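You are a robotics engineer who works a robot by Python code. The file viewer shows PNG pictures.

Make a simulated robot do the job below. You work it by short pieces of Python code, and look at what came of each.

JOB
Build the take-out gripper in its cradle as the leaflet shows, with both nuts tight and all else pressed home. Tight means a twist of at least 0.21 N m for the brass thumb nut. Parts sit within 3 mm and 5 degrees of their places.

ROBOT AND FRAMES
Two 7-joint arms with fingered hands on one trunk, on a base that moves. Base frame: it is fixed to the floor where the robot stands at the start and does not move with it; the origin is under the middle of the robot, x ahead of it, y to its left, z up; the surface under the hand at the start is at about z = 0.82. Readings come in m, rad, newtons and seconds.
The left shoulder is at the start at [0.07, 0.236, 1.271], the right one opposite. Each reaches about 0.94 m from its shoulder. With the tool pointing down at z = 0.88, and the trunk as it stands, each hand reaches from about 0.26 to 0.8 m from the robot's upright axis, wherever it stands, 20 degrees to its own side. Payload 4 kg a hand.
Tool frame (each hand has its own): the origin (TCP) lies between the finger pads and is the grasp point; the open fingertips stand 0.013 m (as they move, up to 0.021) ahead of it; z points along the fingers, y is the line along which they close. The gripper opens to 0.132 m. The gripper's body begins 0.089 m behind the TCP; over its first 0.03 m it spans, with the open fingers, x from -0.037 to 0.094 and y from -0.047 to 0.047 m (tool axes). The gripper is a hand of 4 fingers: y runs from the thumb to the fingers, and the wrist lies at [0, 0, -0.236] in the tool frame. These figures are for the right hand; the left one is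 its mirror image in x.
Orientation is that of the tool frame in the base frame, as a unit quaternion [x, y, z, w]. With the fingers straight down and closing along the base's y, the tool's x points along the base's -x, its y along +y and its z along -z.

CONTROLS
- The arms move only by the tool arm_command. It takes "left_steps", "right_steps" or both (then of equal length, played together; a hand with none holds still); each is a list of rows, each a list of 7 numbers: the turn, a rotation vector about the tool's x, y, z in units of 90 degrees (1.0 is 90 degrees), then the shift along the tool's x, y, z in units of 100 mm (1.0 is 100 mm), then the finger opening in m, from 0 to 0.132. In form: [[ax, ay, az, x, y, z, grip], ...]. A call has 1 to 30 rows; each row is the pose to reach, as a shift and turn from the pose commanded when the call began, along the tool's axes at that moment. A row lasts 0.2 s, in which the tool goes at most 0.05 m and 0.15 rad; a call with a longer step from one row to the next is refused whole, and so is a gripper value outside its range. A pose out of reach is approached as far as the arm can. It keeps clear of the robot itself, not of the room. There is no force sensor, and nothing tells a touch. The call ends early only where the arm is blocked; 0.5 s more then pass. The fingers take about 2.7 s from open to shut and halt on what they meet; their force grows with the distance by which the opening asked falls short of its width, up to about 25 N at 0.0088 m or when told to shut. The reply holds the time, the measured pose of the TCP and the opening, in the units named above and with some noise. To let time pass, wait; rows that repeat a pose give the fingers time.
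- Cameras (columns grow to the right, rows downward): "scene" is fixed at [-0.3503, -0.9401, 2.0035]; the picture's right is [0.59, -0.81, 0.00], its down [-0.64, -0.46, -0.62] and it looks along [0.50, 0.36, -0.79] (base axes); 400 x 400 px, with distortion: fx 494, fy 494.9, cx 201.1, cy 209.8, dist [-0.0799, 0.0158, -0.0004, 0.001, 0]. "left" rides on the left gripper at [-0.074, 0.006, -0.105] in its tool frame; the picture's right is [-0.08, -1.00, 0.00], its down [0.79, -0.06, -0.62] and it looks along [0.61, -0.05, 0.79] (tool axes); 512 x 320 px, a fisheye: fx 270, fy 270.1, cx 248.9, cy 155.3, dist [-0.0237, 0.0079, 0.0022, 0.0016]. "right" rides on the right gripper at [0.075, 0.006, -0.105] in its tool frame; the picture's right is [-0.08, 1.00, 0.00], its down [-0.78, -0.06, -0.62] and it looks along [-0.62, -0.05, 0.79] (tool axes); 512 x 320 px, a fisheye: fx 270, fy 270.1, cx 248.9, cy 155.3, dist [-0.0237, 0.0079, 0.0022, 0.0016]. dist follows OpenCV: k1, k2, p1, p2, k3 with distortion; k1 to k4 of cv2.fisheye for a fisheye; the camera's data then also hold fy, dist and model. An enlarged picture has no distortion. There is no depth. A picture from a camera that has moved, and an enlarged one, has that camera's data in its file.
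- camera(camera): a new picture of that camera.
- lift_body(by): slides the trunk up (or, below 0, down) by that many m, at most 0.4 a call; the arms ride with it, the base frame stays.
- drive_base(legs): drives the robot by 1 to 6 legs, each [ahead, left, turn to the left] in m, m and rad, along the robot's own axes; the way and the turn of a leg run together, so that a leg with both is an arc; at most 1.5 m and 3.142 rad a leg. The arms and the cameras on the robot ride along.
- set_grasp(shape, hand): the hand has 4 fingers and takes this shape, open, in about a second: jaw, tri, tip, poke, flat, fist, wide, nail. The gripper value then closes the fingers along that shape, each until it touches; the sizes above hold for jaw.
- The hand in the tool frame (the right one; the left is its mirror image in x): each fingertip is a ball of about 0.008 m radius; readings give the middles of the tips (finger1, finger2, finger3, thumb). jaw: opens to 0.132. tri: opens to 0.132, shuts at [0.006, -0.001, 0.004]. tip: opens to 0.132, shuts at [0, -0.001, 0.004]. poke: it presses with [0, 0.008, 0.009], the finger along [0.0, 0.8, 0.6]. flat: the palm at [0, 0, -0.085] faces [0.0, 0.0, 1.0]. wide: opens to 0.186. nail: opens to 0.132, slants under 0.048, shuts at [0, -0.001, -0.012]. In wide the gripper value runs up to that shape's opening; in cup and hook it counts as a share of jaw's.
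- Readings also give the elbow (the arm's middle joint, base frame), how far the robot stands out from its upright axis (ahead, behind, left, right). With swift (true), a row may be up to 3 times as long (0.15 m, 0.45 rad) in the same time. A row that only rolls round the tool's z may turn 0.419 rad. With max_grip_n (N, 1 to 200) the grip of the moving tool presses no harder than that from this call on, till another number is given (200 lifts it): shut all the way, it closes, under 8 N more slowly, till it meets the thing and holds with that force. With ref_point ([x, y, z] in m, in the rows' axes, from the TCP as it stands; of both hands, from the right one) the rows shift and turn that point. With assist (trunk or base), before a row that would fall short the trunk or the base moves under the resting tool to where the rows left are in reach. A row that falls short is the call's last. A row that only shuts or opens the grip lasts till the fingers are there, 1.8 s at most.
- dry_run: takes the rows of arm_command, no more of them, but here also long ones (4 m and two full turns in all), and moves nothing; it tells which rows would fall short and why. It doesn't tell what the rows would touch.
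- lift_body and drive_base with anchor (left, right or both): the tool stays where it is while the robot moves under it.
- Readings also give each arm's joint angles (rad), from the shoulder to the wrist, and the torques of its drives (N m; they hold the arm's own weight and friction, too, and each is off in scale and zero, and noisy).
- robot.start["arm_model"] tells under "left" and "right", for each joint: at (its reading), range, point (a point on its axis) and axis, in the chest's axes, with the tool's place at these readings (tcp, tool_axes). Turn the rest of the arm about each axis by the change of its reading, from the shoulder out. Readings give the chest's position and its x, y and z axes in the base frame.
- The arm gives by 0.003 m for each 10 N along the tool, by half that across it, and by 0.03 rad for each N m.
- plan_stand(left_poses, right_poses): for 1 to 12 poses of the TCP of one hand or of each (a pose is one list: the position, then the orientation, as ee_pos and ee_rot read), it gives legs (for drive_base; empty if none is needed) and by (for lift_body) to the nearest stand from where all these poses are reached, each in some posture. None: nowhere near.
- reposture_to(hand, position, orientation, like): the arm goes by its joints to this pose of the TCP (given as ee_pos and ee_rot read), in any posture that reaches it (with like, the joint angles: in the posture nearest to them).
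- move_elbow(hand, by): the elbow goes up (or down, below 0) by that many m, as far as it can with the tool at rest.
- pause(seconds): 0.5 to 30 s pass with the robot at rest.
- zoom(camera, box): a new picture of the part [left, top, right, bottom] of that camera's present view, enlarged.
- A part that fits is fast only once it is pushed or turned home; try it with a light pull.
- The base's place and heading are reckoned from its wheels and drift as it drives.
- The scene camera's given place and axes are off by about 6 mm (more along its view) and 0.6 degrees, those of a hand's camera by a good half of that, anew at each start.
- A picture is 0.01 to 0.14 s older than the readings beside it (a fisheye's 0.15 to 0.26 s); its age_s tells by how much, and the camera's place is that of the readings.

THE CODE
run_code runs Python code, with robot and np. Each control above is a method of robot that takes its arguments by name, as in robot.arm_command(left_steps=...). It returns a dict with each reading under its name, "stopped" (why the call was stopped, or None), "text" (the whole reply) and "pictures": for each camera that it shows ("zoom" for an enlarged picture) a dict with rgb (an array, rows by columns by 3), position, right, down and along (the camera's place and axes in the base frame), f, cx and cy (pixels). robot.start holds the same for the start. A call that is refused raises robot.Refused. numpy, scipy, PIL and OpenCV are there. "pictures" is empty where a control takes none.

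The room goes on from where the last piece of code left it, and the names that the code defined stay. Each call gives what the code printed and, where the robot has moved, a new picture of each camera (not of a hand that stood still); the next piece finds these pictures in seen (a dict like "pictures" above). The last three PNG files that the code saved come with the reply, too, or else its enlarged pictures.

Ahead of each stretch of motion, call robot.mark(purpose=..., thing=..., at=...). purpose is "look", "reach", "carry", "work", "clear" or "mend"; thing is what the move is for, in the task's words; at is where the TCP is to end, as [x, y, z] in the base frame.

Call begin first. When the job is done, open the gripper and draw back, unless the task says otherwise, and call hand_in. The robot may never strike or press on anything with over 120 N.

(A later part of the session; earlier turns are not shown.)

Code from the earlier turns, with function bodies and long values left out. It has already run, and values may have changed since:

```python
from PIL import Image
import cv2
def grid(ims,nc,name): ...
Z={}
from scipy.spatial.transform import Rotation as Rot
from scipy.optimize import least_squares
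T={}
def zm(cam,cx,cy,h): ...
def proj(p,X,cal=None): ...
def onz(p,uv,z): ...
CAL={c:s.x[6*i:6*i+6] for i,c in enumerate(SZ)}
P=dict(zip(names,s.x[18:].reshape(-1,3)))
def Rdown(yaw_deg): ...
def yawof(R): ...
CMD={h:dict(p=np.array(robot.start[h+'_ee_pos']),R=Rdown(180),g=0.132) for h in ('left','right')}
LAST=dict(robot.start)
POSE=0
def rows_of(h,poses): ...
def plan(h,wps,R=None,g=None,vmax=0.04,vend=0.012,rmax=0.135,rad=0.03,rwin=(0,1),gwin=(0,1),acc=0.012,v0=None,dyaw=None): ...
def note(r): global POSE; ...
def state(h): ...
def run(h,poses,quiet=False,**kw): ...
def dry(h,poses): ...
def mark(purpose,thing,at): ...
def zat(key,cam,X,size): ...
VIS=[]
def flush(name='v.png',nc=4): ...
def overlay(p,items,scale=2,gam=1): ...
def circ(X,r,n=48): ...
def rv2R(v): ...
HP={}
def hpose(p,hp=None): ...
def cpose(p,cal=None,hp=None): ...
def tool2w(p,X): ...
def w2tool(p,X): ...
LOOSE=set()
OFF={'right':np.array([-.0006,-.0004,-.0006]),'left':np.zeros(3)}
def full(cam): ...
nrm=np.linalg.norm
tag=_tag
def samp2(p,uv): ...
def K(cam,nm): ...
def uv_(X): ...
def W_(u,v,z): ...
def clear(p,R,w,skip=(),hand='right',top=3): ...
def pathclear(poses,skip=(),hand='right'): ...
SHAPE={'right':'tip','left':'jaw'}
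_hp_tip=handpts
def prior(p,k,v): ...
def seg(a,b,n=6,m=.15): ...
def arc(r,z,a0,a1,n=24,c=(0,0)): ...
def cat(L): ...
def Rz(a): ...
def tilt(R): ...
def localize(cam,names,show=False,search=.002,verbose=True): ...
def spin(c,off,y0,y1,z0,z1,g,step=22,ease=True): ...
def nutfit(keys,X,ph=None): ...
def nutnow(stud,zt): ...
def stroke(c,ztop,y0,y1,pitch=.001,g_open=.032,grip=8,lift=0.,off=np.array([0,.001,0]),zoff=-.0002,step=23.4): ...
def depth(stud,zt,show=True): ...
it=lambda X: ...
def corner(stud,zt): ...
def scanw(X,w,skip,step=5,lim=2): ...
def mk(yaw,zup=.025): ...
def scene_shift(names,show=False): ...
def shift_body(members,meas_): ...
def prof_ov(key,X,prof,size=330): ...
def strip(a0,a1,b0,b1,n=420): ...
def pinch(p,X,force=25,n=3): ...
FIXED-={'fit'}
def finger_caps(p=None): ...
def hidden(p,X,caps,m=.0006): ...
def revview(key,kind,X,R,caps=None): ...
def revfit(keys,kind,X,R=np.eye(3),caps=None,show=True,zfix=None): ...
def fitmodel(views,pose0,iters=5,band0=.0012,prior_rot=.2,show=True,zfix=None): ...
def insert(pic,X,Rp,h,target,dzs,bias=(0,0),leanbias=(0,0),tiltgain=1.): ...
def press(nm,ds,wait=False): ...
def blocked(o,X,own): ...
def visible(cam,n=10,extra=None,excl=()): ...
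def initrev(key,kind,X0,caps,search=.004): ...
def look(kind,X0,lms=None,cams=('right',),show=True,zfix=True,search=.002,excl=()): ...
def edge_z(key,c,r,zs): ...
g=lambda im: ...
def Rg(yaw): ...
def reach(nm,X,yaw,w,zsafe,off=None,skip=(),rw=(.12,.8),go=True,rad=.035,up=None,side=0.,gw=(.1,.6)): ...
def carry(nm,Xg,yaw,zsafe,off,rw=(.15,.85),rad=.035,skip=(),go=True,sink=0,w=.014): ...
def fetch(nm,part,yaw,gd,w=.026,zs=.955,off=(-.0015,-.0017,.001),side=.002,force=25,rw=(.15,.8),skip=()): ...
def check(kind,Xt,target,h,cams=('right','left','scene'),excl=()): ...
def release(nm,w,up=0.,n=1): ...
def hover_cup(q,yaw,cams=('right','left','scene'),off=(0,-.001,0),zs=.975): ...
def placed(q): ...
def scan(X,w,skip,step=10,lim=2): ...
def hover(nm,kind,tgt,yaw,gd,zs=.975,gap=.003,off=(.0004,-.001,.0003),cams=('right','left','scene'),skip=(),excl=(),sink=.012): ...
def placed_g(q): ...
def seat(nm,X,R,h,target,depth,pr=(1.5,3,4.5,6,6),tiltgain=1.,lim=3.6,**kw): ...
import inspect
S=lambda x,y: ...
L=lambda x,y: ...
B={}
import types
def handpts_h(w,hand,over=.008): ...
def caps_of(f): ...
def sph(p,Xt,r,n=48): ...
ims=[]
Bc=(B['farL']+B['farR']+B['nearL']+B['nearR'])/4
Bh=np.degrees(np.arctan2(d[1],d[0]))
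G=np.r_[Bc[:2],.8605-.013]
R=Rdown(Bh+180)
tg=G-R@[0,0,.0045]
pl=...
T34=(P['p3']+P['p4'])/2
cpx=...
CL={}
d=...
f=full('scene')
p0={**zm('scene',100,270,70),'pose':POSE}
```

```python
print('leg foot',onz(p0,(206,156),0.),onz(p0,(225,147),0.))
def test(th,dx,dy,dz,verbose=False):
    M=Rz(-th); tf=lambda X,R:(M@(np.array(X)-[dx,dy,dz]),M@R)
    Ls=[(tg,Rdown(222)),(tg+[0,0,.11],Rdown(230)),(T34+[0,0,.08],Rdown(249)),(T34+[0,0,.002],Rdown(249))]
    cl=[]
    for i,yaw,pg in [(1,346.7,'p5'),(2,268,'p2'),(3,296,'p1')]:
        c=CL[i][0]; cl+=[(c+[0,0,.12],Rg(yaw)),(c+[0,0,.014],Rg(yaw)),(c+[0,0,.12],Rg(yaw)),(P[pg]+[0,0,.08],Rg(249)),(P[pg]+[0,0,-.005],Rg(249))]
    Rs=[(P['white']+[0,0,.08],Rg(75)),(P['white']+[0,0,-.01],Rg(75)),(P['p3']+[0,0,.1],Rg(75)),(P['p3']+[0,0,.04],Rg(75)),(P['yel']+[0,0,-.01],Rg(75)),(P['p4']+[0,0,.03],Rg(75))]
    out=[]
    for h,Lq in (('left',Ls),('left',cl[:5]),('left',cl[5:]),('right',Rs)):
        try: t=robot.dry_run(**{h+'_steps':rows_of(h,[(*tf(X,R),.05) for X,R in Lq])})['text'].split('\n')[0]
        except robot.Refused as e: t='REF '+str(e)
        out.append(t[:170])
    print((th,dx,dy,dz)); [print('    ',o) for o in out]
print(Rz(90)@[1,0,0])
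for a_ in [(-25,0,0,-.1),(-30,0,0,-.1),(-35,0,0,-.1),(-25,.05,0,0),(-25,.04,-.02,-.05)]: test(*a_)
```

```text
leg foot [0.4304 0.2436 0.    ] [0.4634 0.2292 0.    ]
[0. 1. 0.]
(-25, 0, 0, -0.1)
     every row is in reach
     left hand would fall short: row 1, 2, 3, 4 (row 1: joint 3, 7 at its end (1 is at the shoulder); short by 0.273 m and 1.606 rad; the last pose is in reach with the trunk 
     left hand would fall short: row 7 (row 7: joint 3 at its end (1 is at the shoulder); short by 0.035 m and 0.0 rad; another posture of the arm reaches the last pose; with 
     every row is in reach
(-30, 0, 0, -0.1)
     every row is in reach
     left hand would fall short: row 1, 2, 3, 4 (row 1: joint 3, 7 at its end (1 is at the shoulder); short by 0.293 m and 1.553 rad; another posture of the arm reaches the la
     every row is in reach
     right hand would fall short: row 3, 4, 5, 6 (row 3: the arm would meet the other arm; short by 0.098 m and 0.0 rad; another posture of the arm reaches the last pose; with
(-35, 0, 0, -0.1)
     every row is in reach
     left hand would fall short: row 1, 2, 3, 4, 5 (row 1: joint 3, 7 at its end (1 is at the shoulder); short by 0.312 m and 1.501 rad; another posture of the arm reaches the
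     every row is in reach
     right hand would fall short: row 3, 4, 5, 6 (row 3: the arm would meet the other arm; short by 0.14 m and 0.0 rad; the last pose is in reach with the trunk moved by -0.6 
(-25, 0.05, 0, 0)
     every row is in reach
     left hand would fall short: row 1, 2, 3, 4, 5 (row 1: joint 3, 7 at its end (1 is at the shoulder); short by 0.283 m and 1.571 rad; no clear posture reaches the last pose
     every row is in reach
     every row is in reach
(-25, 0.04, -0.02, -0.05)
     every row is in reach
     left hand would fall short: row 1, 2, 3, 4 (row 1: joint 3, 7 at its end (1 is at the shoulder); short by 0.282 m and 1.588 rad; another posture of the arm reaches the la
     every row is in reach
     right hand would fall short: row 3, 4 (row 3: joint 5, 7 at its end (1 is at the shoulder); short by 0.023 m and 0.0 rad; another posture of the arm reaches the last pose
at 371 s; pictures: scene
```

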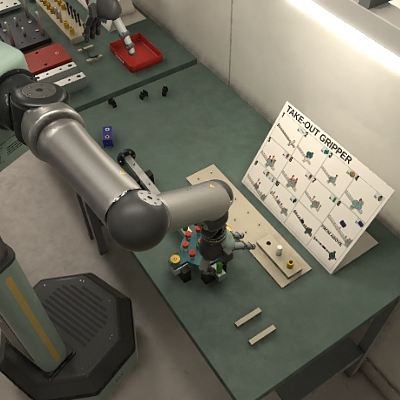

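```python
AM=robot.start['arm_model']
def FK(h,q,elb=False):
    m=AM[h]; R=np.eye(3); t=np.zeros(3); pts=[]
    for i in range(7):
        a=np.array(m['axis'][i]); a=a/nrm(a); c=np.array(m['point'][i]); pts.append(R@c+t); Ri=rv2R(a*(q[i]-m['at'][i])); t=t+R@(c-Ri@c); R=R@Ri
    out=(R@np.array(m['tcp'])+t,R@np.array(m['tool_axes']).T)
    return out+(np.array(pts),) if elb else out
def IK(h,X,R,q0):
    rg=np.array(AM[h]['range']); mid=rg.mean(1); hw=np.ptp(rg,axis=1)/2
    def f(q):
        p,Rq=FK(h,q); return np.r_[(p-X)*1000,Rot.from_matrix(Rq@R.T).as_rotvec()*300,np.maximum(0,.6-(hw-abs(q-mid)))**2*2,(q-q0)*.03]
    s=least_squares(f,np.clip(q0,rg[:,0]+.01,rg[:,1]-.01),bounds=(rg[:,0],rg[:,1]),max_nfev=150); q=s.x; mg=hw-abs(q-mid)
    return q,nrm(s.fun[:6]),mg
print(FK('left',LAST['left_joint angles'])[0]+LAST['chest position'],FK('right',LAST['right_joint angles'])[0]+LAST['chest position'])
def evals(th,dx,dy,dz):
    M=Rz(-th); ch=np.array([.0036,-.002,1.372+dz]); print((th,dx,dy,dz))
    Ls=[('blk',tg,222),('blkP',T34,249),('c1',CL[1][0]+[0,0,.014],346.7),('p1',P['p1'],249),('c2',CL[2][0]+[0,0,.014],268),('p2',P['p2'],249),('c3',CL[3][0]+[0,0,.014],296),('p5',P['p5'],249),('p5up',P['p5']+[0,0,.07],249)]
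    Rs=[('wh',P['white']-[0,0,.01],75),('p3',P['p3']+[0,0,.045],75),('p3up',P['p3']+[0,0,.11],75),('ye',P['yel']-[0,0,.01],75),('p4',P['p4']+[0,0,.03],75)]
    for h,Lq in (('left',Ls),('right',Rs)):
        o=[]
        for nm,X,yaw in Lq:
            q0=np.array(LAST[h+'_joint angles']); q0[6]+=np.radians(yaw-th-(180 if h=='left' else 75))*(1 if h=='left' else -1)
            q,e,mg=IK(h,M@(X-[dx,dy,0])-ch,M@Rg(yaw),q0); o.append(f'{nm}:{mg.min():.2f}(j{mg.argmin()+1})'+('!%.0f'%e if e>1 else ''))
        print('   ',' '.join(o))
for a_ in [(-25,.05,0,0),(-30,.04,0,0),(-30,.04,-.02,-.05),(-35,.04,-.02,-.03),(-30,0,0,-.1)]: evals(*a_)
```

```text
[ 0.4825 -0.0223  1.2456] [ 0.2324 -0.5657  0.9103]
(-25, 0.05, 0, 0)
    blk:0.42(j5) blkP:0.13(j2) c1:0.55(j3) p1:0.44(j3) c2:0.47(j5) p2:0.33(j2) c3:0.27(j3) p5:0.00(j2)!17 p5up:0.00(j2)!14
    wh:0.51(j5) p3:0.07(j7) p3up:0.00(j7)!1 ye:0.52(j5) p4:0.20(j7)
(-30, 0.04, 0, 0)
    blk:0.43(j5) blkP:0.23(j2) c1:0.55(j3) p1:0.43(j5) c2:0.48(j5) p2:0.43(j2) c3:0.42(j3) p5:0.00(j2) p5up:0.02(j2)
    wh:0.49(j5) p3:0.12(j7) p3up:0.03(j7) ye:0.49(j5) p4:0.24(j7)
(-30, 0.04, -0.02, -0.05)
    blk:0.33(j4) blkP:0.28(j2) c1:0.48(j5) p1:0.42(j5) c2:0.42(j5) p2:0.45(j5) c3:0.41(j5) p5:0.07(j2) p5up:0.09(j2)
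    wh:0.45(j5) p3:0.00(j7) p3up:0.00(j5)!8 ye:0.45(j5) p4:0.10(j7)
(-35, 0.04, -0.02, -0.03)
    blk:0.33(j4) blkP:0.37(j2) c1:0.55(j3) p1:0.40(j4) c2:0.46(j5) p2:0.44(j3) c3:0.45(j5) p5:0.17(j2) p5up:0.18(j2)
    wh:0.46(j5) p3:0.07(j7) p3up:0.00(j7) ye:0.45(j5) p4:0.17(j7)
(-30, 0, 0, -0.1)
    blk:0.31(j5) blkP:0.29(j2) c1:0.38(j5) p1:0.43(j3) c2:0.35(j5) p2:0.46(j3) c3:0.18(j3) p5:0.06(j2) p5up:0.08(j2)
    wh:0.38(j5) p3:0.06(j7) p3up:0.02(j7) ye:0.37(j5) p4:0.15(j7)
at 371 s; pictures: none, as the robot has not moved
```

```python
Z['pre_l']=full('left'); pre_left=hpose(Z['pre_l'])
p0_=CMD['right']['p'].copy(); s=CMD['right']['R'][:,1]*.0015
pl=plan('right',[p0_+s+[0,0,.004],np.r_[(p0_+s)[:2],.985]],None,.028,gwin=(.4,1),vend=.008,v0=.004,acc=.009)
OFF['right']=np.array([.0013,-.001,.0005]); pathclear([(p+OFF['right'],R_,g) for p,R_,g in pl],('gPp7',))
mark('clear','green pin',pl[-1][0]); r=run('right',pl)
mark('reach','blue block',CMD['left']['p'])
r=robot.drive_base(legs=[[.055,-.012,-np.radians(35)]],anchor='both'); note(r); print(r['text'][:1800])
state('left'); state('right')
```

```text
path clearance [(('beam', 19.6), 0), (('cupPq3', 24.3), 1), (('cupPq3', 29.9), 2)] of 6
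t=373.1 right pos [ 0.2351 -0.5669  0.9849] meas-cmd mm [ 1.2 -1.3 -0.1] rot err deg [ 0.04 -0.14 -0.01] yaw 75.0 w 0.0273
   q [1.391, 2.047, -1.754, 2.136, -1.145, -0.162, 1.883] tau [-0.46, 3.38, 7.85, 1.73, 0.13, -0.22, 0.18]
t: 378.8
left_ee_pos: [0.4841, -0.0223, 1.2419]
left_ee_rot: [-0.002, 1.0, 0.0, -0.002]
left_gripper_width: 0.1317
left_shape: jaw
left_fingertips: [[-0.023, 0.0732, 0.0057], [0.0, 0.0742, 0.0047], [0.0235, 0.0741, 0.0054], [0.0, -0.0753, 0.0037]]
left_joint angles: [2.62, 0.953, -2.121, 2.424, -1.377, 0.63, -1.159]
left_joint torques: [10.63, -4.36, 7.39, -3.52, 0.29, -0.11, -0.04]
left_elbow: [0.4978, 0.275, 1.5671]
right_ee_pos: [0.2344, -0.565, 0.9862]
right_ee_rot: [0.792, 0.608, 0.021, 0.044]
right_gripper_width: 0.0273
right_shape: tip
right_fingertips: [[0.0235, 0.1008, -0.0101], [0.0002, 0.0222, 0.0049], [-0.0229, 0.1015, -0.0114], [-0.0004, -0.0227, 0.0029]]
right_joint angles: [1.424, 1.147, -1.66, 2.002, -1.318, -0.211, 2.053]
right_joint torques: [14.18, 1.81, 8.66, 2.18, 0.05, -0.17, 0.14]
right_elbow: [-0.065, -0.6047, 1.3538]
trunk travel left (down, up): [-0.861, 0.079]
robot x, y, heading: [0.0506, -0.0295, -0.608]
stands out: [0.577, 0.288, 0.58, 0.612]
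chest position: [0.051, -0.0291, 1.3809]
chest axes: [[0.8201, -0.5723, -0.0025], [0.5723, 0.8201, 0.0003], [0.0019, -0.0017, 1.0]]
t=378.8 left pos [ 0.4841 -0.0223  1.2419] meas-cmd mm [-0.7  2.1  0.9] rot err deg [0.   0.23 0.23] yaw -179.8 w 0.1317
   q [2.62, 0.953, -2.121, 2.424, -1.377, 0.63, -1.159] tau [10.63, -4.36, 7.39, -3.52, 0.29, -0.11, -0.04]
t=378.8 right pos [ 0.2344 -0.565   0.9862] meas-cmd mm [0.5 0.6 1.2] rot err deg [ 0.06  0.02 -0.01] yaw 75.0 w 0.0273
   q [1.424, 1.147, -1.66, 2.002, -1.318, -0.211, 2.053] tau [14.18, 1.81, 8.66, 2.18, 0.05, -0.17, 0.14]
at 379 s; pictures: scene, right
```

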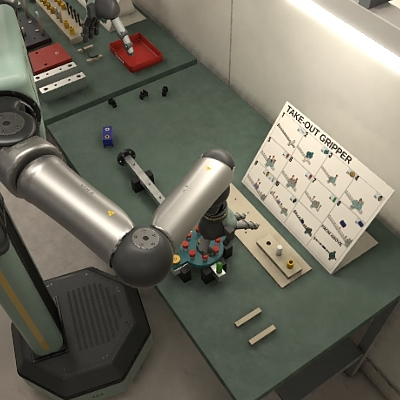

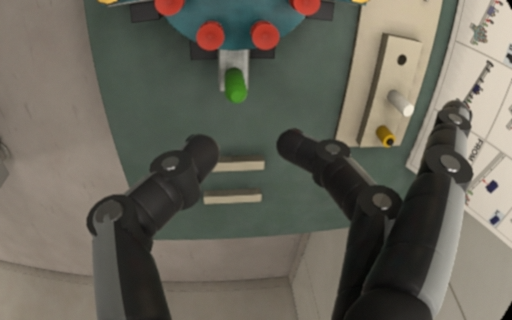

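```python
ims=[]
for cam,nms in (('left',['p1','p3','p5','cupPq0']),('right',['cupPq3','cupPq4','white','gPp7'])):
    for nm in nms:
        k=K(cam,'chk'+nm); zat(k,cam,P[nm],.03); ims.append(overlay(Z[k],[(circ(P[nm],.003 if nm[0] in 'pg' else .008,24),(0,255,0))],scale=1,gam=.8))
grid([cv2.resize(i,(400,400)) for i in ims],4,'t.png')
```

```text
at 379 s; pictures: t.png
```

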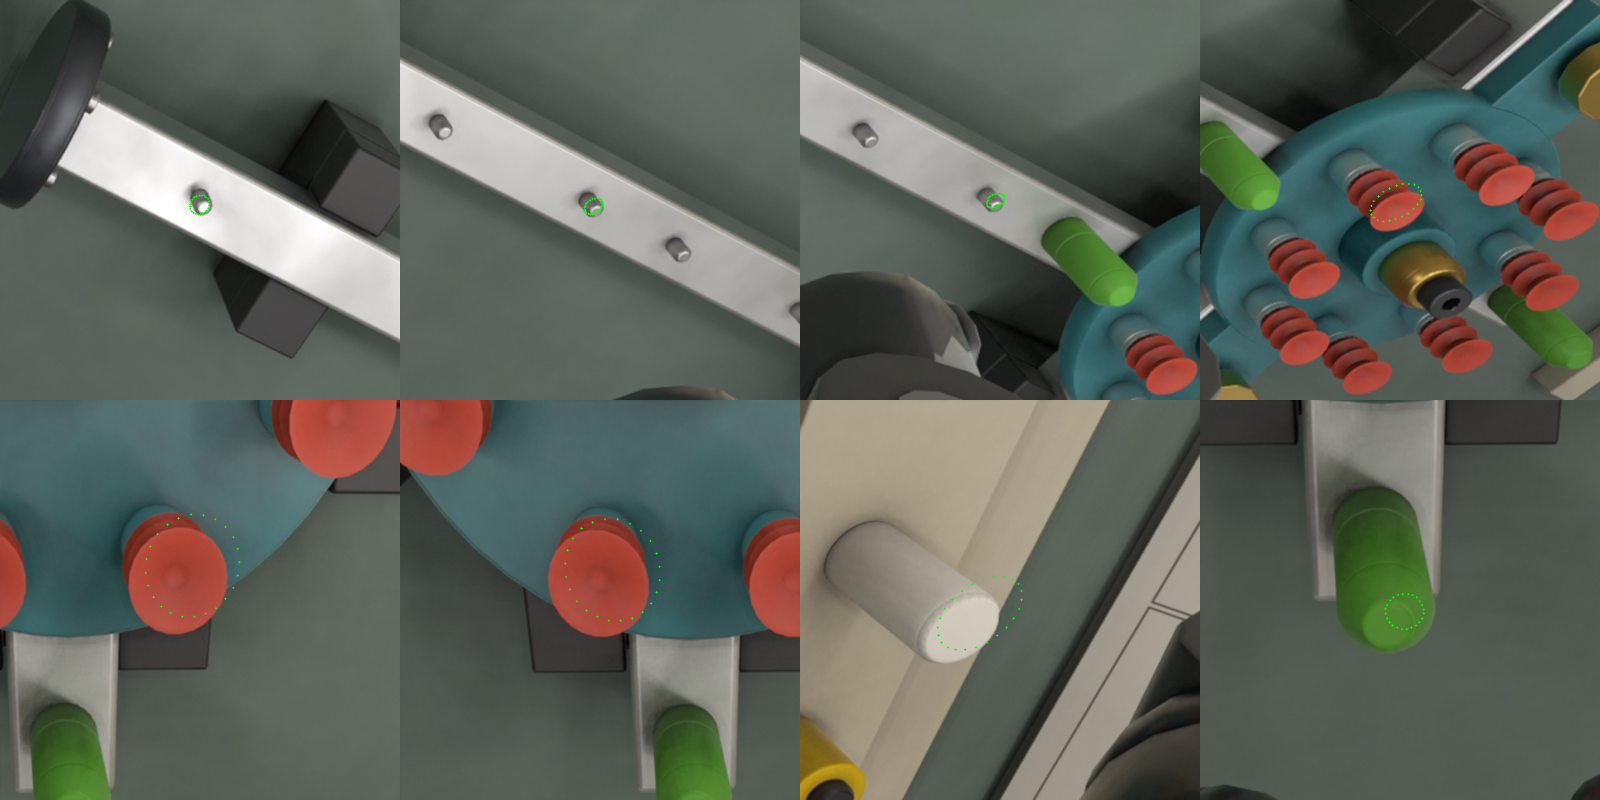

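```python
LOOSE|={('left',POSE),('right',POSE)}
oL,RL=localize('left',['p1','p2','p3','p4','p5','gPp6','cupPq0','cupPq7','cupPq1'],search=.003)
oR,RR=localize('right',['cupPq3','cupPq4','white','gPp7','cupPq2','cupPq5'][:4],search=.005,show=True); flush('t.png')
print(HP['left',POSE]*1000,HP['right',POSE]*1000, 'before',(pre_left[0]-Z['pre_l']['ee'])*1000)
```

```text
('left', 158) true-cmd [-0.5  2.7  0.4] mrad [3.4 4.8 9.8] res mm {'p1': np.float64(0.05), 'p2': np.float64(0.06), 'p3': np.float64(0.05), 'p4': np.float64(0.08), 'p5': np.float64(0.05), 'cupPq0': np.float64(0.13), 'cupPq7': np.float64(0.17), 'cupPq1': np.float64(0.11)}
('right', 158) true-cmd [3.8 1.7 0.6] mrad [0.9 0.7 5.6] res mm {'cupPq3': np.float64(0.12), 'cupPq4': np.float64(0.21), 'white': np.float64(0.04), 'gPp7': np.float64(0.14)}
[ 3.4128  0.7788  5.7626  0.2038  0.5817 -0.5492] [-0.2046  0.365   5.7205  3.2572  1.0998 -0.5633] before [ 0.3592 -1.4333 -1.5426]
at 379 s; pictures: t.png
```

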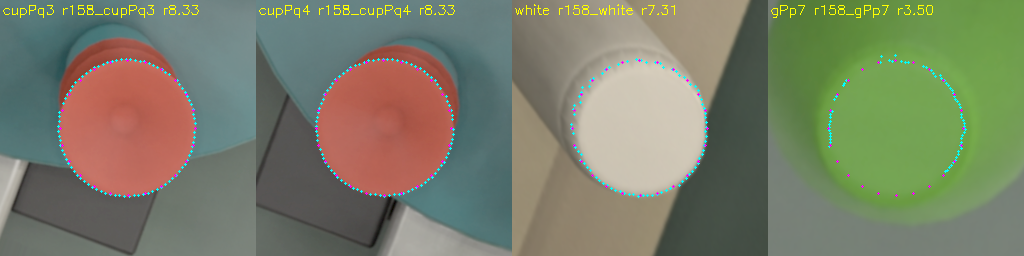

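```python
BR=rv2R(np.array([0,0,.0057])); _xl=np.array([.484,-.022,0]); Bt=_xl+[.0001,.002,0]-BR@_xl
_tag0=tag; _note0=note
def tag(p):
    p=_tag0(p)
    if p['cam']!='scene' and not p.get('fixed'):
        p['position']=BR@p['position']+Bt
        for k in ('right','down','along'): p[k]=BR@p[k]
        p['fixed']=True
    return p
def fixlast():
    for h in ('left','right'):
        LAST[h+'_ee_pos']=np.round(BR@np.array(LAST[h+'_ee_pos'])+Bt,4); LAST[h+'_ee_rot']=Rot.from_matrix(BR@Rot.from_quat(LAST[h+'_ee_rot']).as_matrix()).as_quat()
def note(r): _note0(r); fixlast()
_mark0=mark
def mark(purpose,thing,at): _mark0(purpose,thing,at)
fixlast(); POSE+=1
CMD['left']['p']=oL-[0,0,.0002]; CMD['left']['R']=rv2R(np.array([0,.003,.0098]))@CMD['left']['R']
CMD['right']['p']=oR-[.001,-.001,.0003]; CMD['right']['R']=rv2R(np.array([0,.001,.0056]))@CMD['right']['R']
state('left'); state('right')
G=np.r_[Bc[:2],.860-.013]; R=Rdown(Bh+180); tg=G-R@[0,0,.0045]
pl=plan('left',[np.r_[tg[:2],.98],tg],R,.056,rwin=(0,.7),gwin=(0,.75),rmax=.14,rad=.08,vend=.005,v0=.008,vmax=.042,acc=.009)
t=robot.dry_run(left_steps=rows_of('left',pl))['text']; print(t)
assert 'every row is in reach' in t
mark('reach','blue block',tg); r=run('left',pl); print(r['left_fingertips'])
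```

```text
t=378.8 left pos [ 0.4842 -0.0203  1.2419] meas-cmd mm [-0.1  1.4  0.7] rot err deg [-0.    0.06 -0.01] yaw -179.4 w 0.1317
   q [2.62, 0.953, -2.121, 2.424, -1.377, 0.63, -1.159] tau [10.63, -4.36, 7.39, -3.52, 0.29, -0.11, -0.04]
t=378.8 right pos [ 0.2376 -0.5644  0.9862] meas-cmd mm [ 0.9 -1.5  0.9] rot err deg [ 0.06 -0.04 -0.  ] yaw 75.3 w 0.0273
   q [1.424, 1.147, -1.66, 2.002, -1.318, -0.211, 2.053] tau [14.18, 1.81, 8.66, 2.18, 0.05, -0.17, 0.14]
left hand would fall short: row 4, 5, 6, 7, 8, 9 (row 4: joint 4, 5 at its end (1 is at the shoulder); short by 0.021 m and 0.052 rad; another posture of the arm reaches the last pose; with assist the robot looks for a place from which the rows are in reach)
left fingertips at the last pose, as now bent (base frame): [[0.446, 0.134, 0.847], [0.428, 0.119, 0.847], [0.411, 0.103, 0.847], [0.528, 0.007, 0.848]]
Traceback (most recent call last):
  File "code138", line 23, in <module>
    assert 'every row is in reach' in t
           ^^^^^^^^^^^^^^^^^^^^^^^^^^^^
AssertionError
at 379 s; pictures: scene
```

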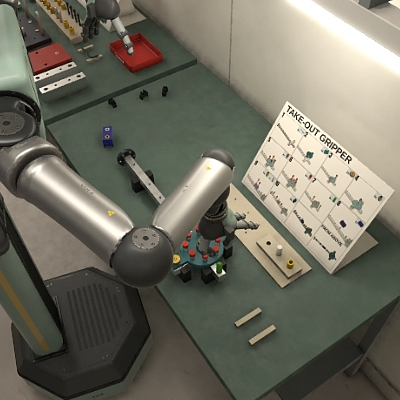

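```python
for wps in ([[.52,-.03,1.12],[.505,.01,.98],np.r_[tg[:2],.915]],[[.54,-.03,1.12],[.52,.02,.97],np.r_[tg[:2],.91]]):
    pl=plan('left',wps+[tg],R,.056,rwin=(0,.75),gwin=(0,.75),rmax=.14,rad=.06,vend=.005,v0=.008,vmax=.042,acc=.009)
    t=robot.dry_run(left_steps=rows_of('left',pl))['text']; print(len(pl),t[:400])
# the way on to the beam
print(robot.dry_run(left_steps=rows_of('left',pl[1::2]+[(tg,R,.05),(tg+[0,0,.04],R,.05),(tg+[0,0,.08],R,.05),(tg+[-.01,-.04,.105],R,.05),(tg+[-.05,-.14,.105],Rdown(232),.05),(T34+[0,0,.07],Rdown(249),.05),(T34+[0,0,.002],Rdown(249),.05)]))['text'])
```

```text
15 every row is in reach
left fingertips at the last pose, as now bent (base frame): [[0.446, 0.134, 0.847], [0.428, 0.119, 0.847], [0.411, 0.103, 0.847], [0.528, 0.007, 0.848]]
15 every row is in reach
left fingertips at the last pose, as now bent (base frame): [[0.446, 0.134, 0.847], [0.428, 0.119, 0.847], [0.411, 0.103, 0.847], [0.528, 0.007, 0.848]]
every row is in reach
left fingertips at the last pose, as now bent (base frame): [[0.274, -0.248, 0.885], [0.266, -0.27, 0.885], [0.257, -0.291, 0.885], [0.405, -0.324, 0.887]]
at 379 s; pictures: scene
```

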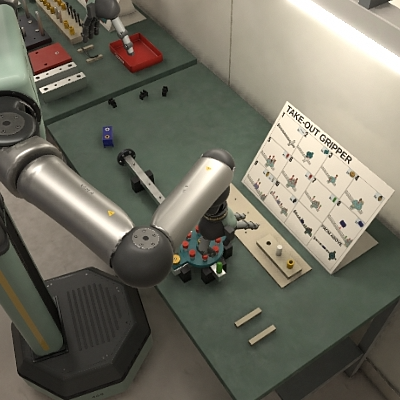

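```python
pl=plan('left',[[.525,-.03,1.12],[.508,.012,.98],np.r_[tg[:2],.918],tg],R,.056,rwin=(0,.75),gwin=(0,.75),rmax=.14,rad=.06,vend=.005,v0=.008,vmax=.042,acc=.009)
mark('reach','blue block',tg); r=run('left',pl); print(r['left_fingertips'])
f=full('left'); a=zat(K('left','blk'),'left',Bc-[0,0,.012],.055); b=zat(K('scene','blk'),'scene',Bc-[0,0,.01],.06)
grid([cv2.resize(np.clip(255*(i/255.)**.7,0,255).astype(np.uint8),(780,780),interpolation=cv2.INTER_CUBIC) for i in (a,b)],2,'b2.png')
```

```text
t=382.2 left pos [0.4774 0.066  0.8523] meas-cmd mm [-1.1  2.7  0.8] rot err deg [0.02 0.25 0.11] yaw -138.0 w 0.0557
   q [1.342, 1.171, -2.161, 2.159, -0.902, -0.485, -0.962] tau [11.55, 2.35, 6.2, 3.31, 0.35, -0.05, 0.01]
[[-0.023, 0.0362, 0.0052], [0.0, 0.0356, 0.0047], [0.0227, 0.0353, 0.0045], [0.0002, -0.0371, 0.0046]]
at 382 s; pictures: scene, left, b2.png
```

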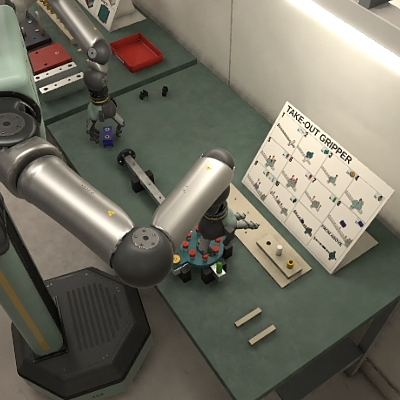

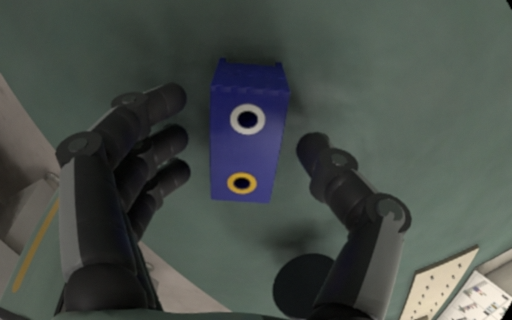

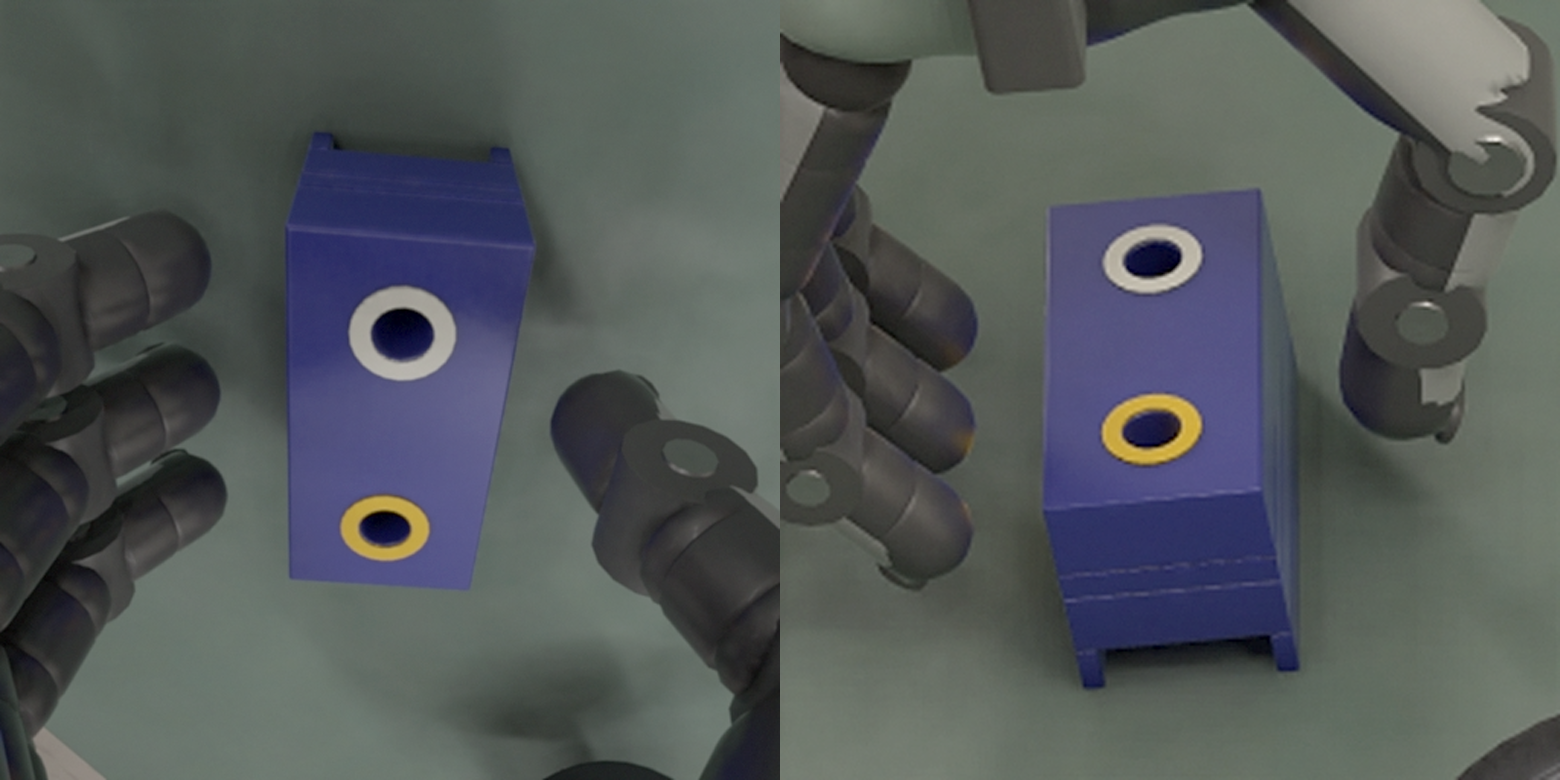

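```python
def edges(p,Wp,Tw,band,pol=0):
    uv=proj(p,Wp); t=proj(p,Wp+1e-4*Tw)-uv; t/=nrm(t,axis=1)[:,None]; n=np.stack([t[:,1],-t[:,0]],1)
    ppm=p['f']/nrm(Wp.mean(0)-p['position']); b=max(band*ppm,2.); s=np.linspace(-b,b,41); Q=uv[:,None]+n[:,None]*s[None,:,None]; d=max(.8,.00008*ppm)
    G=nrm(samp2(p,Q+n[:,None]*d)-samp2(p,Q-n[:,None]*d),axis=-1)*np.exp(-.5*(s/b)**2); j=G.argmax(1)
    ok=(j>0)&(j<40)&(G.max(1)>.15*np.median(G.max(1)))&(uv>3).all(1)&(uv<p['rgb'].shape[0]-4).all(1)
    return Q[np.arange(len(uv)),j],n,ok,max(.5,.00008*ppm)
BD=np.array([67.2,32.2,37.6,7.,3.,7.55,19.])/1000   # length,width,height,skirt h,skirt t,ring r,port x
def blkmodel(d,end=0,n=10):
    l,w,H,sh,st,rr,px=d; l/=2; w/=2
    Ls=[seg((-l,s*w,0),(l,s*w,0),n,.08) for s in (1,-1)]+[seg((s*l,-w,0),(s*l,w,0),6) for s in (1,-1)]+[arc(rr,0,0,345,24,(s*px,0)) for s in (1,-1)]
    if end:
        e=end*l; Ls+=[seg((e,-w+st,-H+sh),(e,w-st,-H+sh),8)]+[seg((e,s*w,-H),(e,s*(w-st),-H),3,.3) for s in (1,-1)]+[seg((e,s*w,-.004),(e,s*w,-H),8,.05) for s in (1,-1)]+[seg((e,s*(w-st),-H+sh),(e,s*(w-st),-H),3,.3) for s in (1,-1)]
    return cat(Ls)
def ballarc(p,C,dirw,r=.008,span=70,n=12):
    o=cpose(p)[0]; D=nrm(C-o); d=(C-o)/D; e1=dirw-d*(dirw@d); e1/=nrm(e1); e2=np.cross(d,e1); a=np.radians(np.linspace(-span,span,n)); re=r/np.sqrt(1-(r/D)**2)
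    return C+re*(np.cos(a)[:,None]*e1+np.sin(a)[:,None]*e2),-np.sin(a)[:,None]*e1+np.cos(a)[:,None]*e2
kl,ks=K('left','blk'),K('scene','blk'); kl0,ks0='l156_blk','s156_blk'; LP=[('left',156),('left',POSE)]
CAL0={k:v.copy() for k,v in CAL.items()}
def unpack(x):
    CAL['left']=x[:6]; HP[LP[0]]=x[6:12]; HP[LP[1]]=x[12:18]; return x[18:21],Rz(np.degrees(x[21])),x[22:29],x[29],x[30]
def items(x):
    X,R_,d,rf,rt=unpack(x); out=[]
    for k,e in ((kl,1),(ks,-1),(ks0,-1),(kl0,0)):
        M,Tn=blkmodel(d,e); out.append((Z[k],X+M@R_.T,Tn@R_.T))
    f_=Z[kl]; Rt=hpose(f_)[1]
    for k in (kl,ks):
        Ls=[ballarc(Z[k],tool2w(f_,f_['tips'][i]),Rt@([0,-1,.6] if i<3 else [0,1,.4]),rf if i<3 else rt,span=60) for i in range(4)]; out.append((Z[k],*cat(Ls)))
    return out
ob=[(nm,a_,b_) for nm in T for a_,b_ in T[nm] if (Z[a_]['cam'],Z[a_]['pose'])==LP[0] and nm in FIXED]
x=np.r_[CAL['left'],HP[LP[0]],np.zeros(6),Bc,np.radians(Bh),BD,.008,.008]; x00=x.copy()
# coarse start from the ring centres in the near view
cW,cY=((402.5+.5)*512/780-.5,(333+.5)*512/780-.5),((385+.5)*512/780-.5,(528+.5)*512/780-.5)
def f0(v):
    xx=x.copy(); xx[3:6]=v[:3]; xx[15:18]=v[3:]; X,R_,d,_,_=unpack(xx)
    return np.r_[proj(Z[kl],X+R_@[.019,0,0])[0]-cW,proj(Z[kl],X-R_@[.019,0,0])[0]-cY,(v[:3]-x[3:6])/.002,v[3:]/.001]
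s=least_squares(f0,np.r_[x[3:6],0,0,0],x_scale=1e-3); x[3:6]=s.x[:3]; x[15:18]=s.x[3:]; print(s.x*1000,s.fun[:4])
for it,band in enumerate([.002,.0015,.001,.0006,.0004,.0004]):
    E=[edges(p,Wp,Tw,max(band,.0025 if (i>=4 and it<2) else 0)) for i,(p,Wp,Tw) in enumerate(items(x))]
    def f(v):
        I=items(v); r=[(((proj(p,Wp)-e)*n).sum(1)/sg)[ok]*(1 if i<4 else .35) for i,((p,Wp,Tw),(e,n,ok,sg)) in enumerate(zip(I,E))]
        r+=[(proj(Z[a_],P[nm])[0]-b_)/1. for nm,a_,b_ in ob]
        r+=[prior(Z[kl0],LP[0],v[6:12]),prior(Z[kl],LP[1],v[12:18])/1.5,v[:3]/.004,v[3:6]/.003,(v[22:]-x00[22:])/.001]
        return np.concatenate(r)
    s=least_squares(f,x,x_scale=1e-3,loss='soft_l1'); x=s.x
X,R_,d,rf,rt=unpack(x); print('cal',np.round(x[:6]*1000,1),'hp',np.round(x[6:18]*1000,1)); print('block',np.round(X*1000,1),np.degrees(x[21]),'dims',np.round(x[22:]*1000,2),'cost',s.cost,len(s.fun))
print('block in tool',np.round(w2tool(Z[kl],X)*1000,1),'yaw diff',yawof(R_)+180-yawof(hpose(Z[kl])[1])%360)
I=items(x); grid([cv2.resize(overlay(Z[k],[(I[i][1],(0,255,0)),(I[j][1],(255,0,255))],scale=2,gam=.7),(780,780)) for k,i,j in ((kl,0,4),(ks,1,5))],2,'b2.png')
```

```text
[ 4.772  -0.578  -2.3485 -0.1773 -0.2239  0.0996] [ 0.309   0.1426 -0.3657 -0.098 ]
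cal [-2.2  1.6 -5.7  3.6 -3.7 -2.6] hp [ 0.3  0.1 -1.3  0.2 -2.2 -2.2 -5.2  6.1 -0.2 -1.3 -3.1  2.1]
block [478.2  63.1 860. ] 42.16547813835149 dims [66.73 32.39 38.39  7.93  3.18  7.48 18.92  8.38  9.03] cost 123.72936755859276 565
block in tool [-1.6 -1.2 -5.6] yaw diff 0.15876834158243014
at 382 s; pictures: b2.png
```

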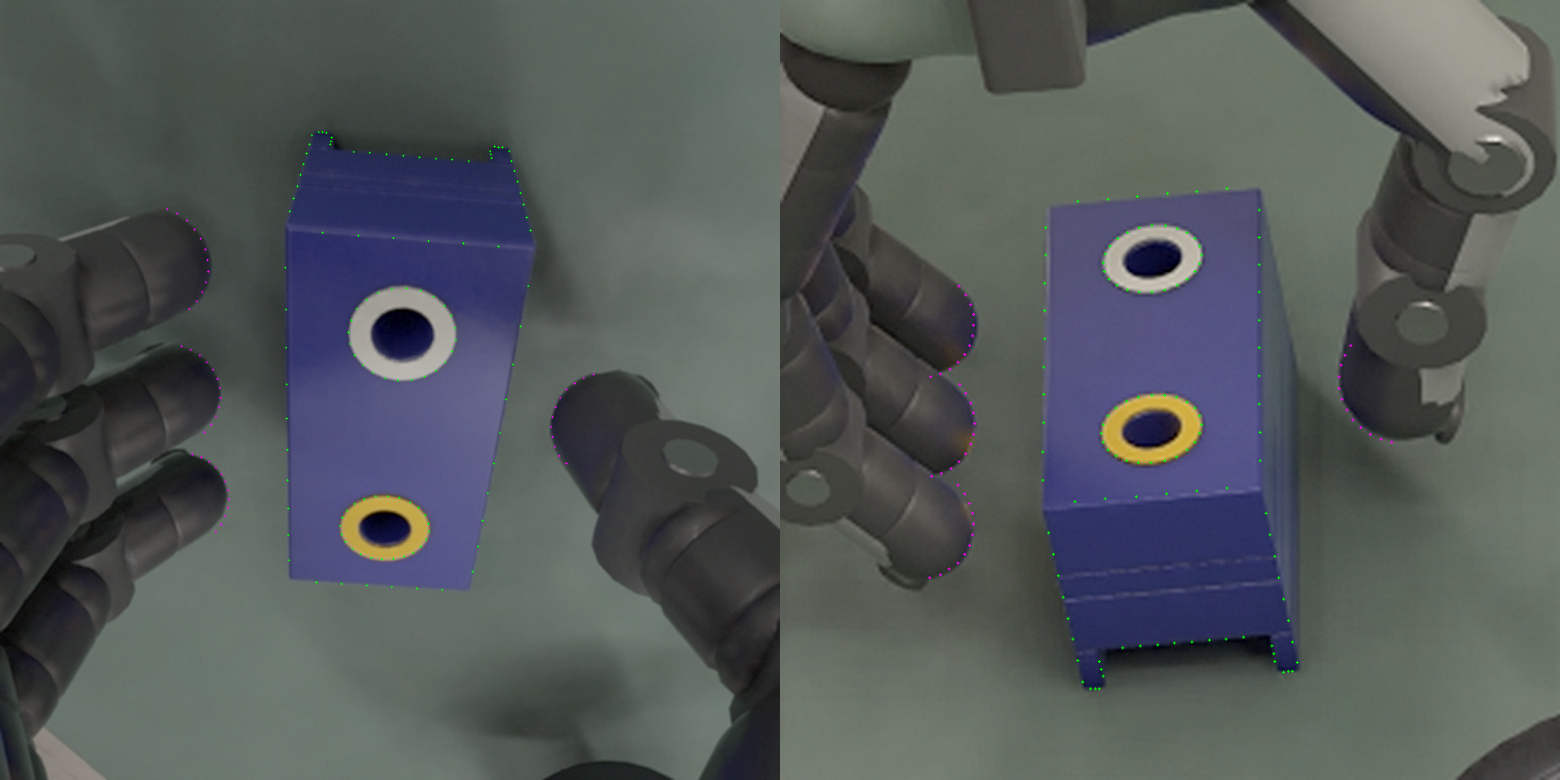

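```python
BD=d.copy(); Bw=X.copy(); BRw=R_.copy()
tg2=CMD['left']['p']+CMD['left']['R']@[-.0015,-.0005,.002]
r=run('left',[(tg2,CMD['left']['R'],.046)]+[(tg2,CMD['left']['R'],0.)]*3,max_grip_n=25); print(r['left_fingertips'])
def blkfit(X0,R0,cams=('left',),show=True,zfix=None,band=.002,ends=dict(left=1,scene=-1,right=1),extra=()):
    vs=[]; caps=caps_of(full('left'))+list(extra)
    for cam in cams:
        k=K(cam,'blk'); zat(k,cam,X0-[0,0,.014],.05); e=1 if (cpose(Z[k])[0]-X0)@R0[:,0]>0 else -1; M,Tn=blkmodel(BD,e); ok=~hidden(Z[k],X0+M@R0.T,caps,.001); vs.append((k,M[ok],Tn[ok]))
    X,R=fitmodel(vs,(X0,R0),band0=band,show=False,zfix=zfix); X,R=fitmodel(vs,(X,R),band0=.0006,show=show,zfix=zfix); return X,R
HP['left',POSE]=HP[LP[1]].copy()
X,R_=blkfit(Bw,BRw,('left','scene'),band=.003); f=Z[K('left','blk')]
print(np.round((X-Bw)*1000,1),tilt(R_),yawof(R_),'in tool',np.round(w2tool(f,X)*1000,1)); flush('t.png')
```

```text
t=385.1 left pos [0.4772 0.0664 0.8504] meas-cmd mm [-2.8  2.4  0.9] rot err deg [-0.12  0.32  0.11] yaw -138.0 w 0.0288
   q [1.337, 1.173, -2.162, 2.154, -0.894, -0.487, -0.972] tau [11.64, 2.11, 6.82, 2.77, 0.19, 0.1, -0.02]
[[-0.0231, 0.0204, 0.0043], [-0.0003, 0.0203, 0.005], [0.0226, 0.0209, 0.0047], [-0.0002, -0.0238, 0.0029]]
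[-1.2 -0.4  0.8] [-0.7  1.1] 42.57266888231042 in tool [-0.3 -1.2 -8.3]
at 385 s; pictures: scene, left, t.png
```

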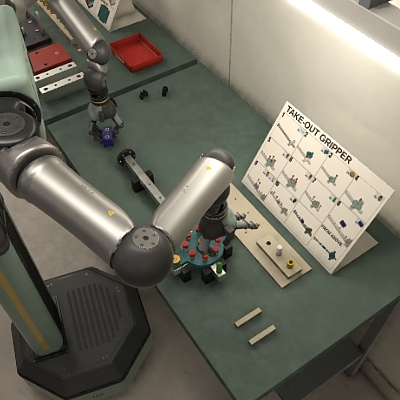

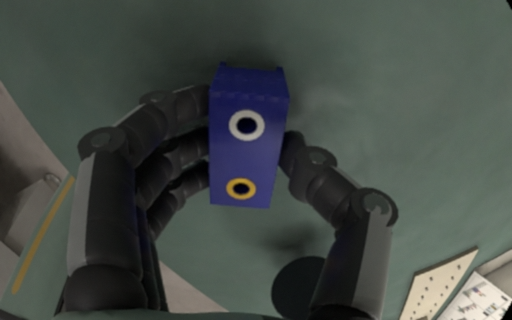

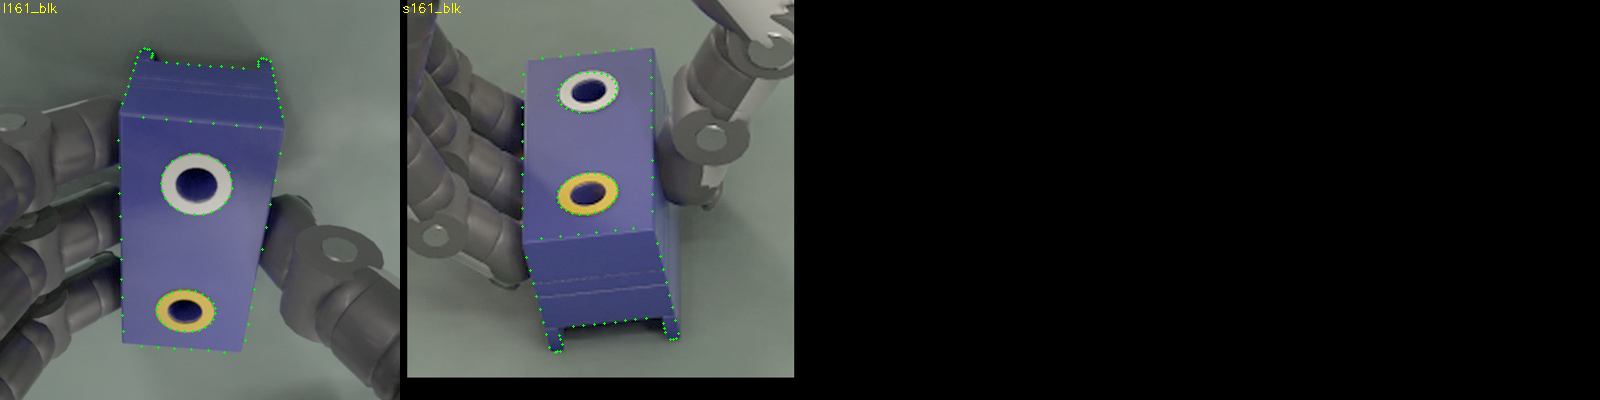

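```python
f=Z[K('left','blk')]; X,R_=blkfit(X,R_,('left',),show=False); Xt=w2tool(f,X); Rt_=hpose(f)[1].T@R_; print(np.round(Xt*1000,1),tilt(R_))
BEAMH=69.15; Rb=Rz(BEAMH); Rc=Rb@R_.T@CMD['left']['R']; Rc=Rot.from_matrix(Rc).as_matrix(); print('tool lean',tilt(-Rc))
OFF['left']=np.array([-.002,.0015,.0005])
top=np.r_[T34[:2],.8872+.005+BD[2]-BD[3]]; tg=top-Rb@Rt_.T@Xt-OFF['left']
p0_=CMD['left']['p']
pl=plan('left',[np.r_[p0_[:2],.90],p0_+[-.012,-.05,.108],np.r_[tg[:2],.958],tg],Rc,rwin=(.12,.8),rmax=.12,rad=.04,vend=.004,v0=.003,vmax=.04,acc=.008)
print([(round(uv_(p)[0]),round(p[2]*1000-30)) for p,_,_ in pl])
pathclear([(p+OFF['left'],R__,.03) for p,R__,g in pl[1:]],hand='left')
t=robot.dry_run(left_steps=rows_of('left',pl))['text']; print(t[:300]); assert 'every row is in reach' in t
mark('carry','blue block',tg-[0,0,.014]); r=run('left',pl,quiet=True); r=robot.pause(seconds=.5); note(r); state('left'); print(r['left_fingertips'])
f=full('left'); Image.fromarray(cv2.resize(f['rgb'],None,fx=2.5,fy=2.5,interpolation=cv2.INTER_CUBIC)).save('s.png')
```

```text
[-0.2 -1.  -8.2] [-0.7  1.1]
tool lean [ 1.1 -0.6]
[(592, 825), (592, 839), (590, 860), (577, 886), (552, 912), (516, 927), (476, 928), (437, 928), (398, 928), (358, 928), (319, 928), (280, 928), (243, 928), (214, 923), (203, 905), (203, 891), (203, 884)]
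path clearance [(('p3', 22.0), 15), (('p3', 27.2), 14), (('table', 33.3), 0)] of 16
every row is in reach
left fingertips at the last pose, as now bent (base frame): [[0.324, -0.269, 0.911], [0.316, -0.29, 0.911], [0.307, -0.311, 0.911], [0.357, -0.307, 0.912]]
t=389.5 left pos [ 0.3351 -0.2978  0.9153] meas-cmd mm [-3.2  1.   1.3] rot err deg [-0.03 -0.   -0.13] yaw -111.3 w 0.0286
   q [1.473, -0.01, -1.957, 1.677, -1.194, -0.122, 0.342] tau [19.21, -0.13, 10.53, 1.56, 0.27, -0.02, 0.09]
[[-0.0231, 0.0204, 0.0043], [-0.0003, 0.0203, 0.005], [0.0226, 0.0209, 0.0047], [-0.0002, -0.0238, 0.0029]]
at 390 s; pictures: scene, left, s.png
```

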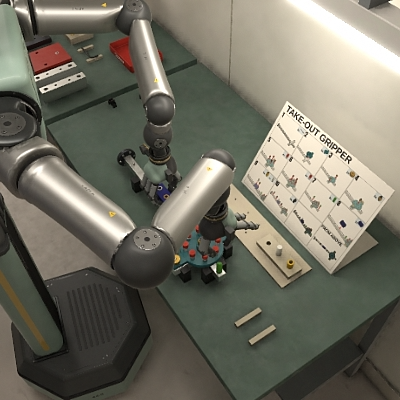

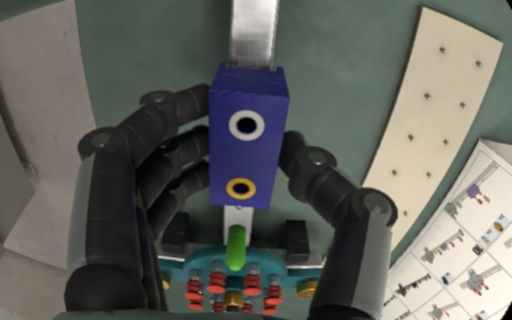

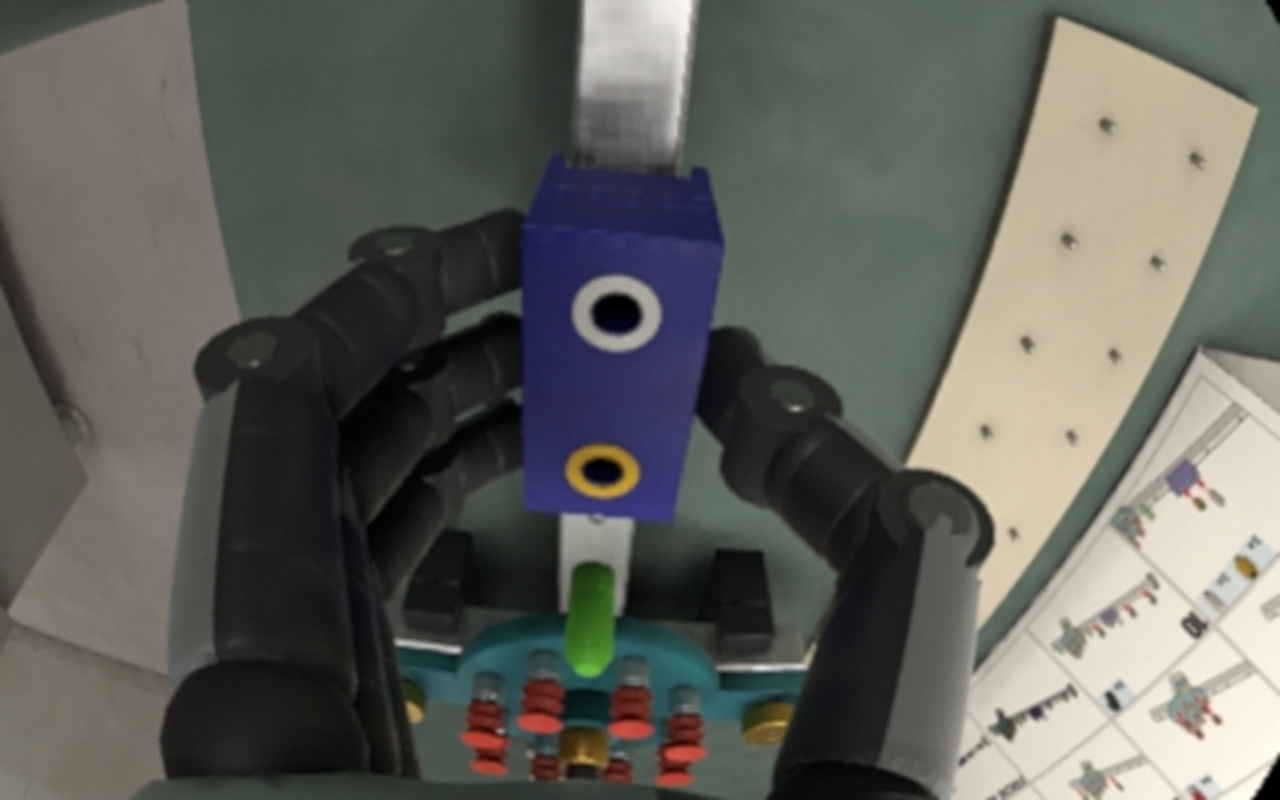

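```python
print({k:np.round(uv_(P[k]),1).tolist() for k in P if k.startswith('cup') or k in('p1','p2','p3','p4','p5','gPp6')})
oL,RL=localize('left',['gPp6','cupPq0','cupPq7','cupPq1','cupPq6'],search=.003,show=True)
f=full('left')
for nm in ['cupA1','cupA2','cupA3','cupA4','cupB1','cupB2','cupB3','cupB4'][:4]+['p5']:
    Xp=np.r_[P[nm][:2],.8385] if nm!='p5' else P[nm]; k=K('left',nm); zat(k,'left',Xp,.015); VIS.append(prof_ov(k,Xp,[(.0029,0),(.0029,-.009)],256))
flush('t.png',5)
Xb=tool2w(f,Xt); zat(K('scene','blk'),'scene',Xb-[0,0,.015],.06); zat(K('left','blk'),'left',Xb-[0,0,.02],.07)
M,Tn=blkmodel(BD,1); Rw=hpose(f)[1]@Rt_
be=np.array([W_(u,s*12.5,878.2) for u in range(100,330,4) for s in (1,-1)]); pg=np.concatenate([circ(P[q],.0029,12) for q in ('p2','p3','p4','p5')])
grid([cv2.resize(overlay(Z[K(c,'blk')],[(Xb+M@Rw.T,(0,255,0)),(be,(255,0,255)),(pg,(255,255,0))],scale=2,gam=.7),(780,780)) for c in ('left','scene')],2,'b2.png')
```

```text
{'cupA1': [258.7, 158.8, 859.4], 'cupA4': [124.3, 159.1, 859.4], 'cupB1': [258.7, 208.6, 859.4], 'cupB4': [124.4, 208.9, 859.4], 'p1': [388.0, 0.0, 887.2], 'p2': [288.5, 0.2, 887.3], 'p3': [223.8, 0.3, 887.3], 'p4': [184.0, 0.3, 887.3], 'p5': [124.2, 0.4, 887.3], 'cupA2': [213.9, 158.9, 859.4], 'cupA3': [169.1, 159.0, 859.4], 'cupB2': [214.0, 208.7, 859.4], 'cupB3': [169.2, 208.8, 859.4], 'cupPq1': [17.5, 42.7, 920.1], 'cupPq5': [-16.9, -40.0, 920.1], 'cupPq7': [41.8, -15.7, 920.1], 'cupPq3': [-41.1, 18.5, 920.1], 'cupPq4': [-41.2, -15.8, 920.1], 'cupPq6': [17.4, -40.0, 920.1], 'cupPq0': [41.8, 18.4, 920.1], 'cupPq2': [-16.8, 42.7, 920.1], 'gPp6': [84.3, 0.5, 917.6]}
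('left', 163) true-cmd [-2.4 -0.   2.7] mrad [-2.5 -1.8 -4.1] res mm {'gPp6': np.float64(0.22), 'cupPq0': np.float64(0.04), 'cupPq7': np.float64(0.07), 'cupPq1': np.float64(0.04), 'cupPq6': np.float64(0.12)}
at 390 s; pictures: t.png, b2.png
```

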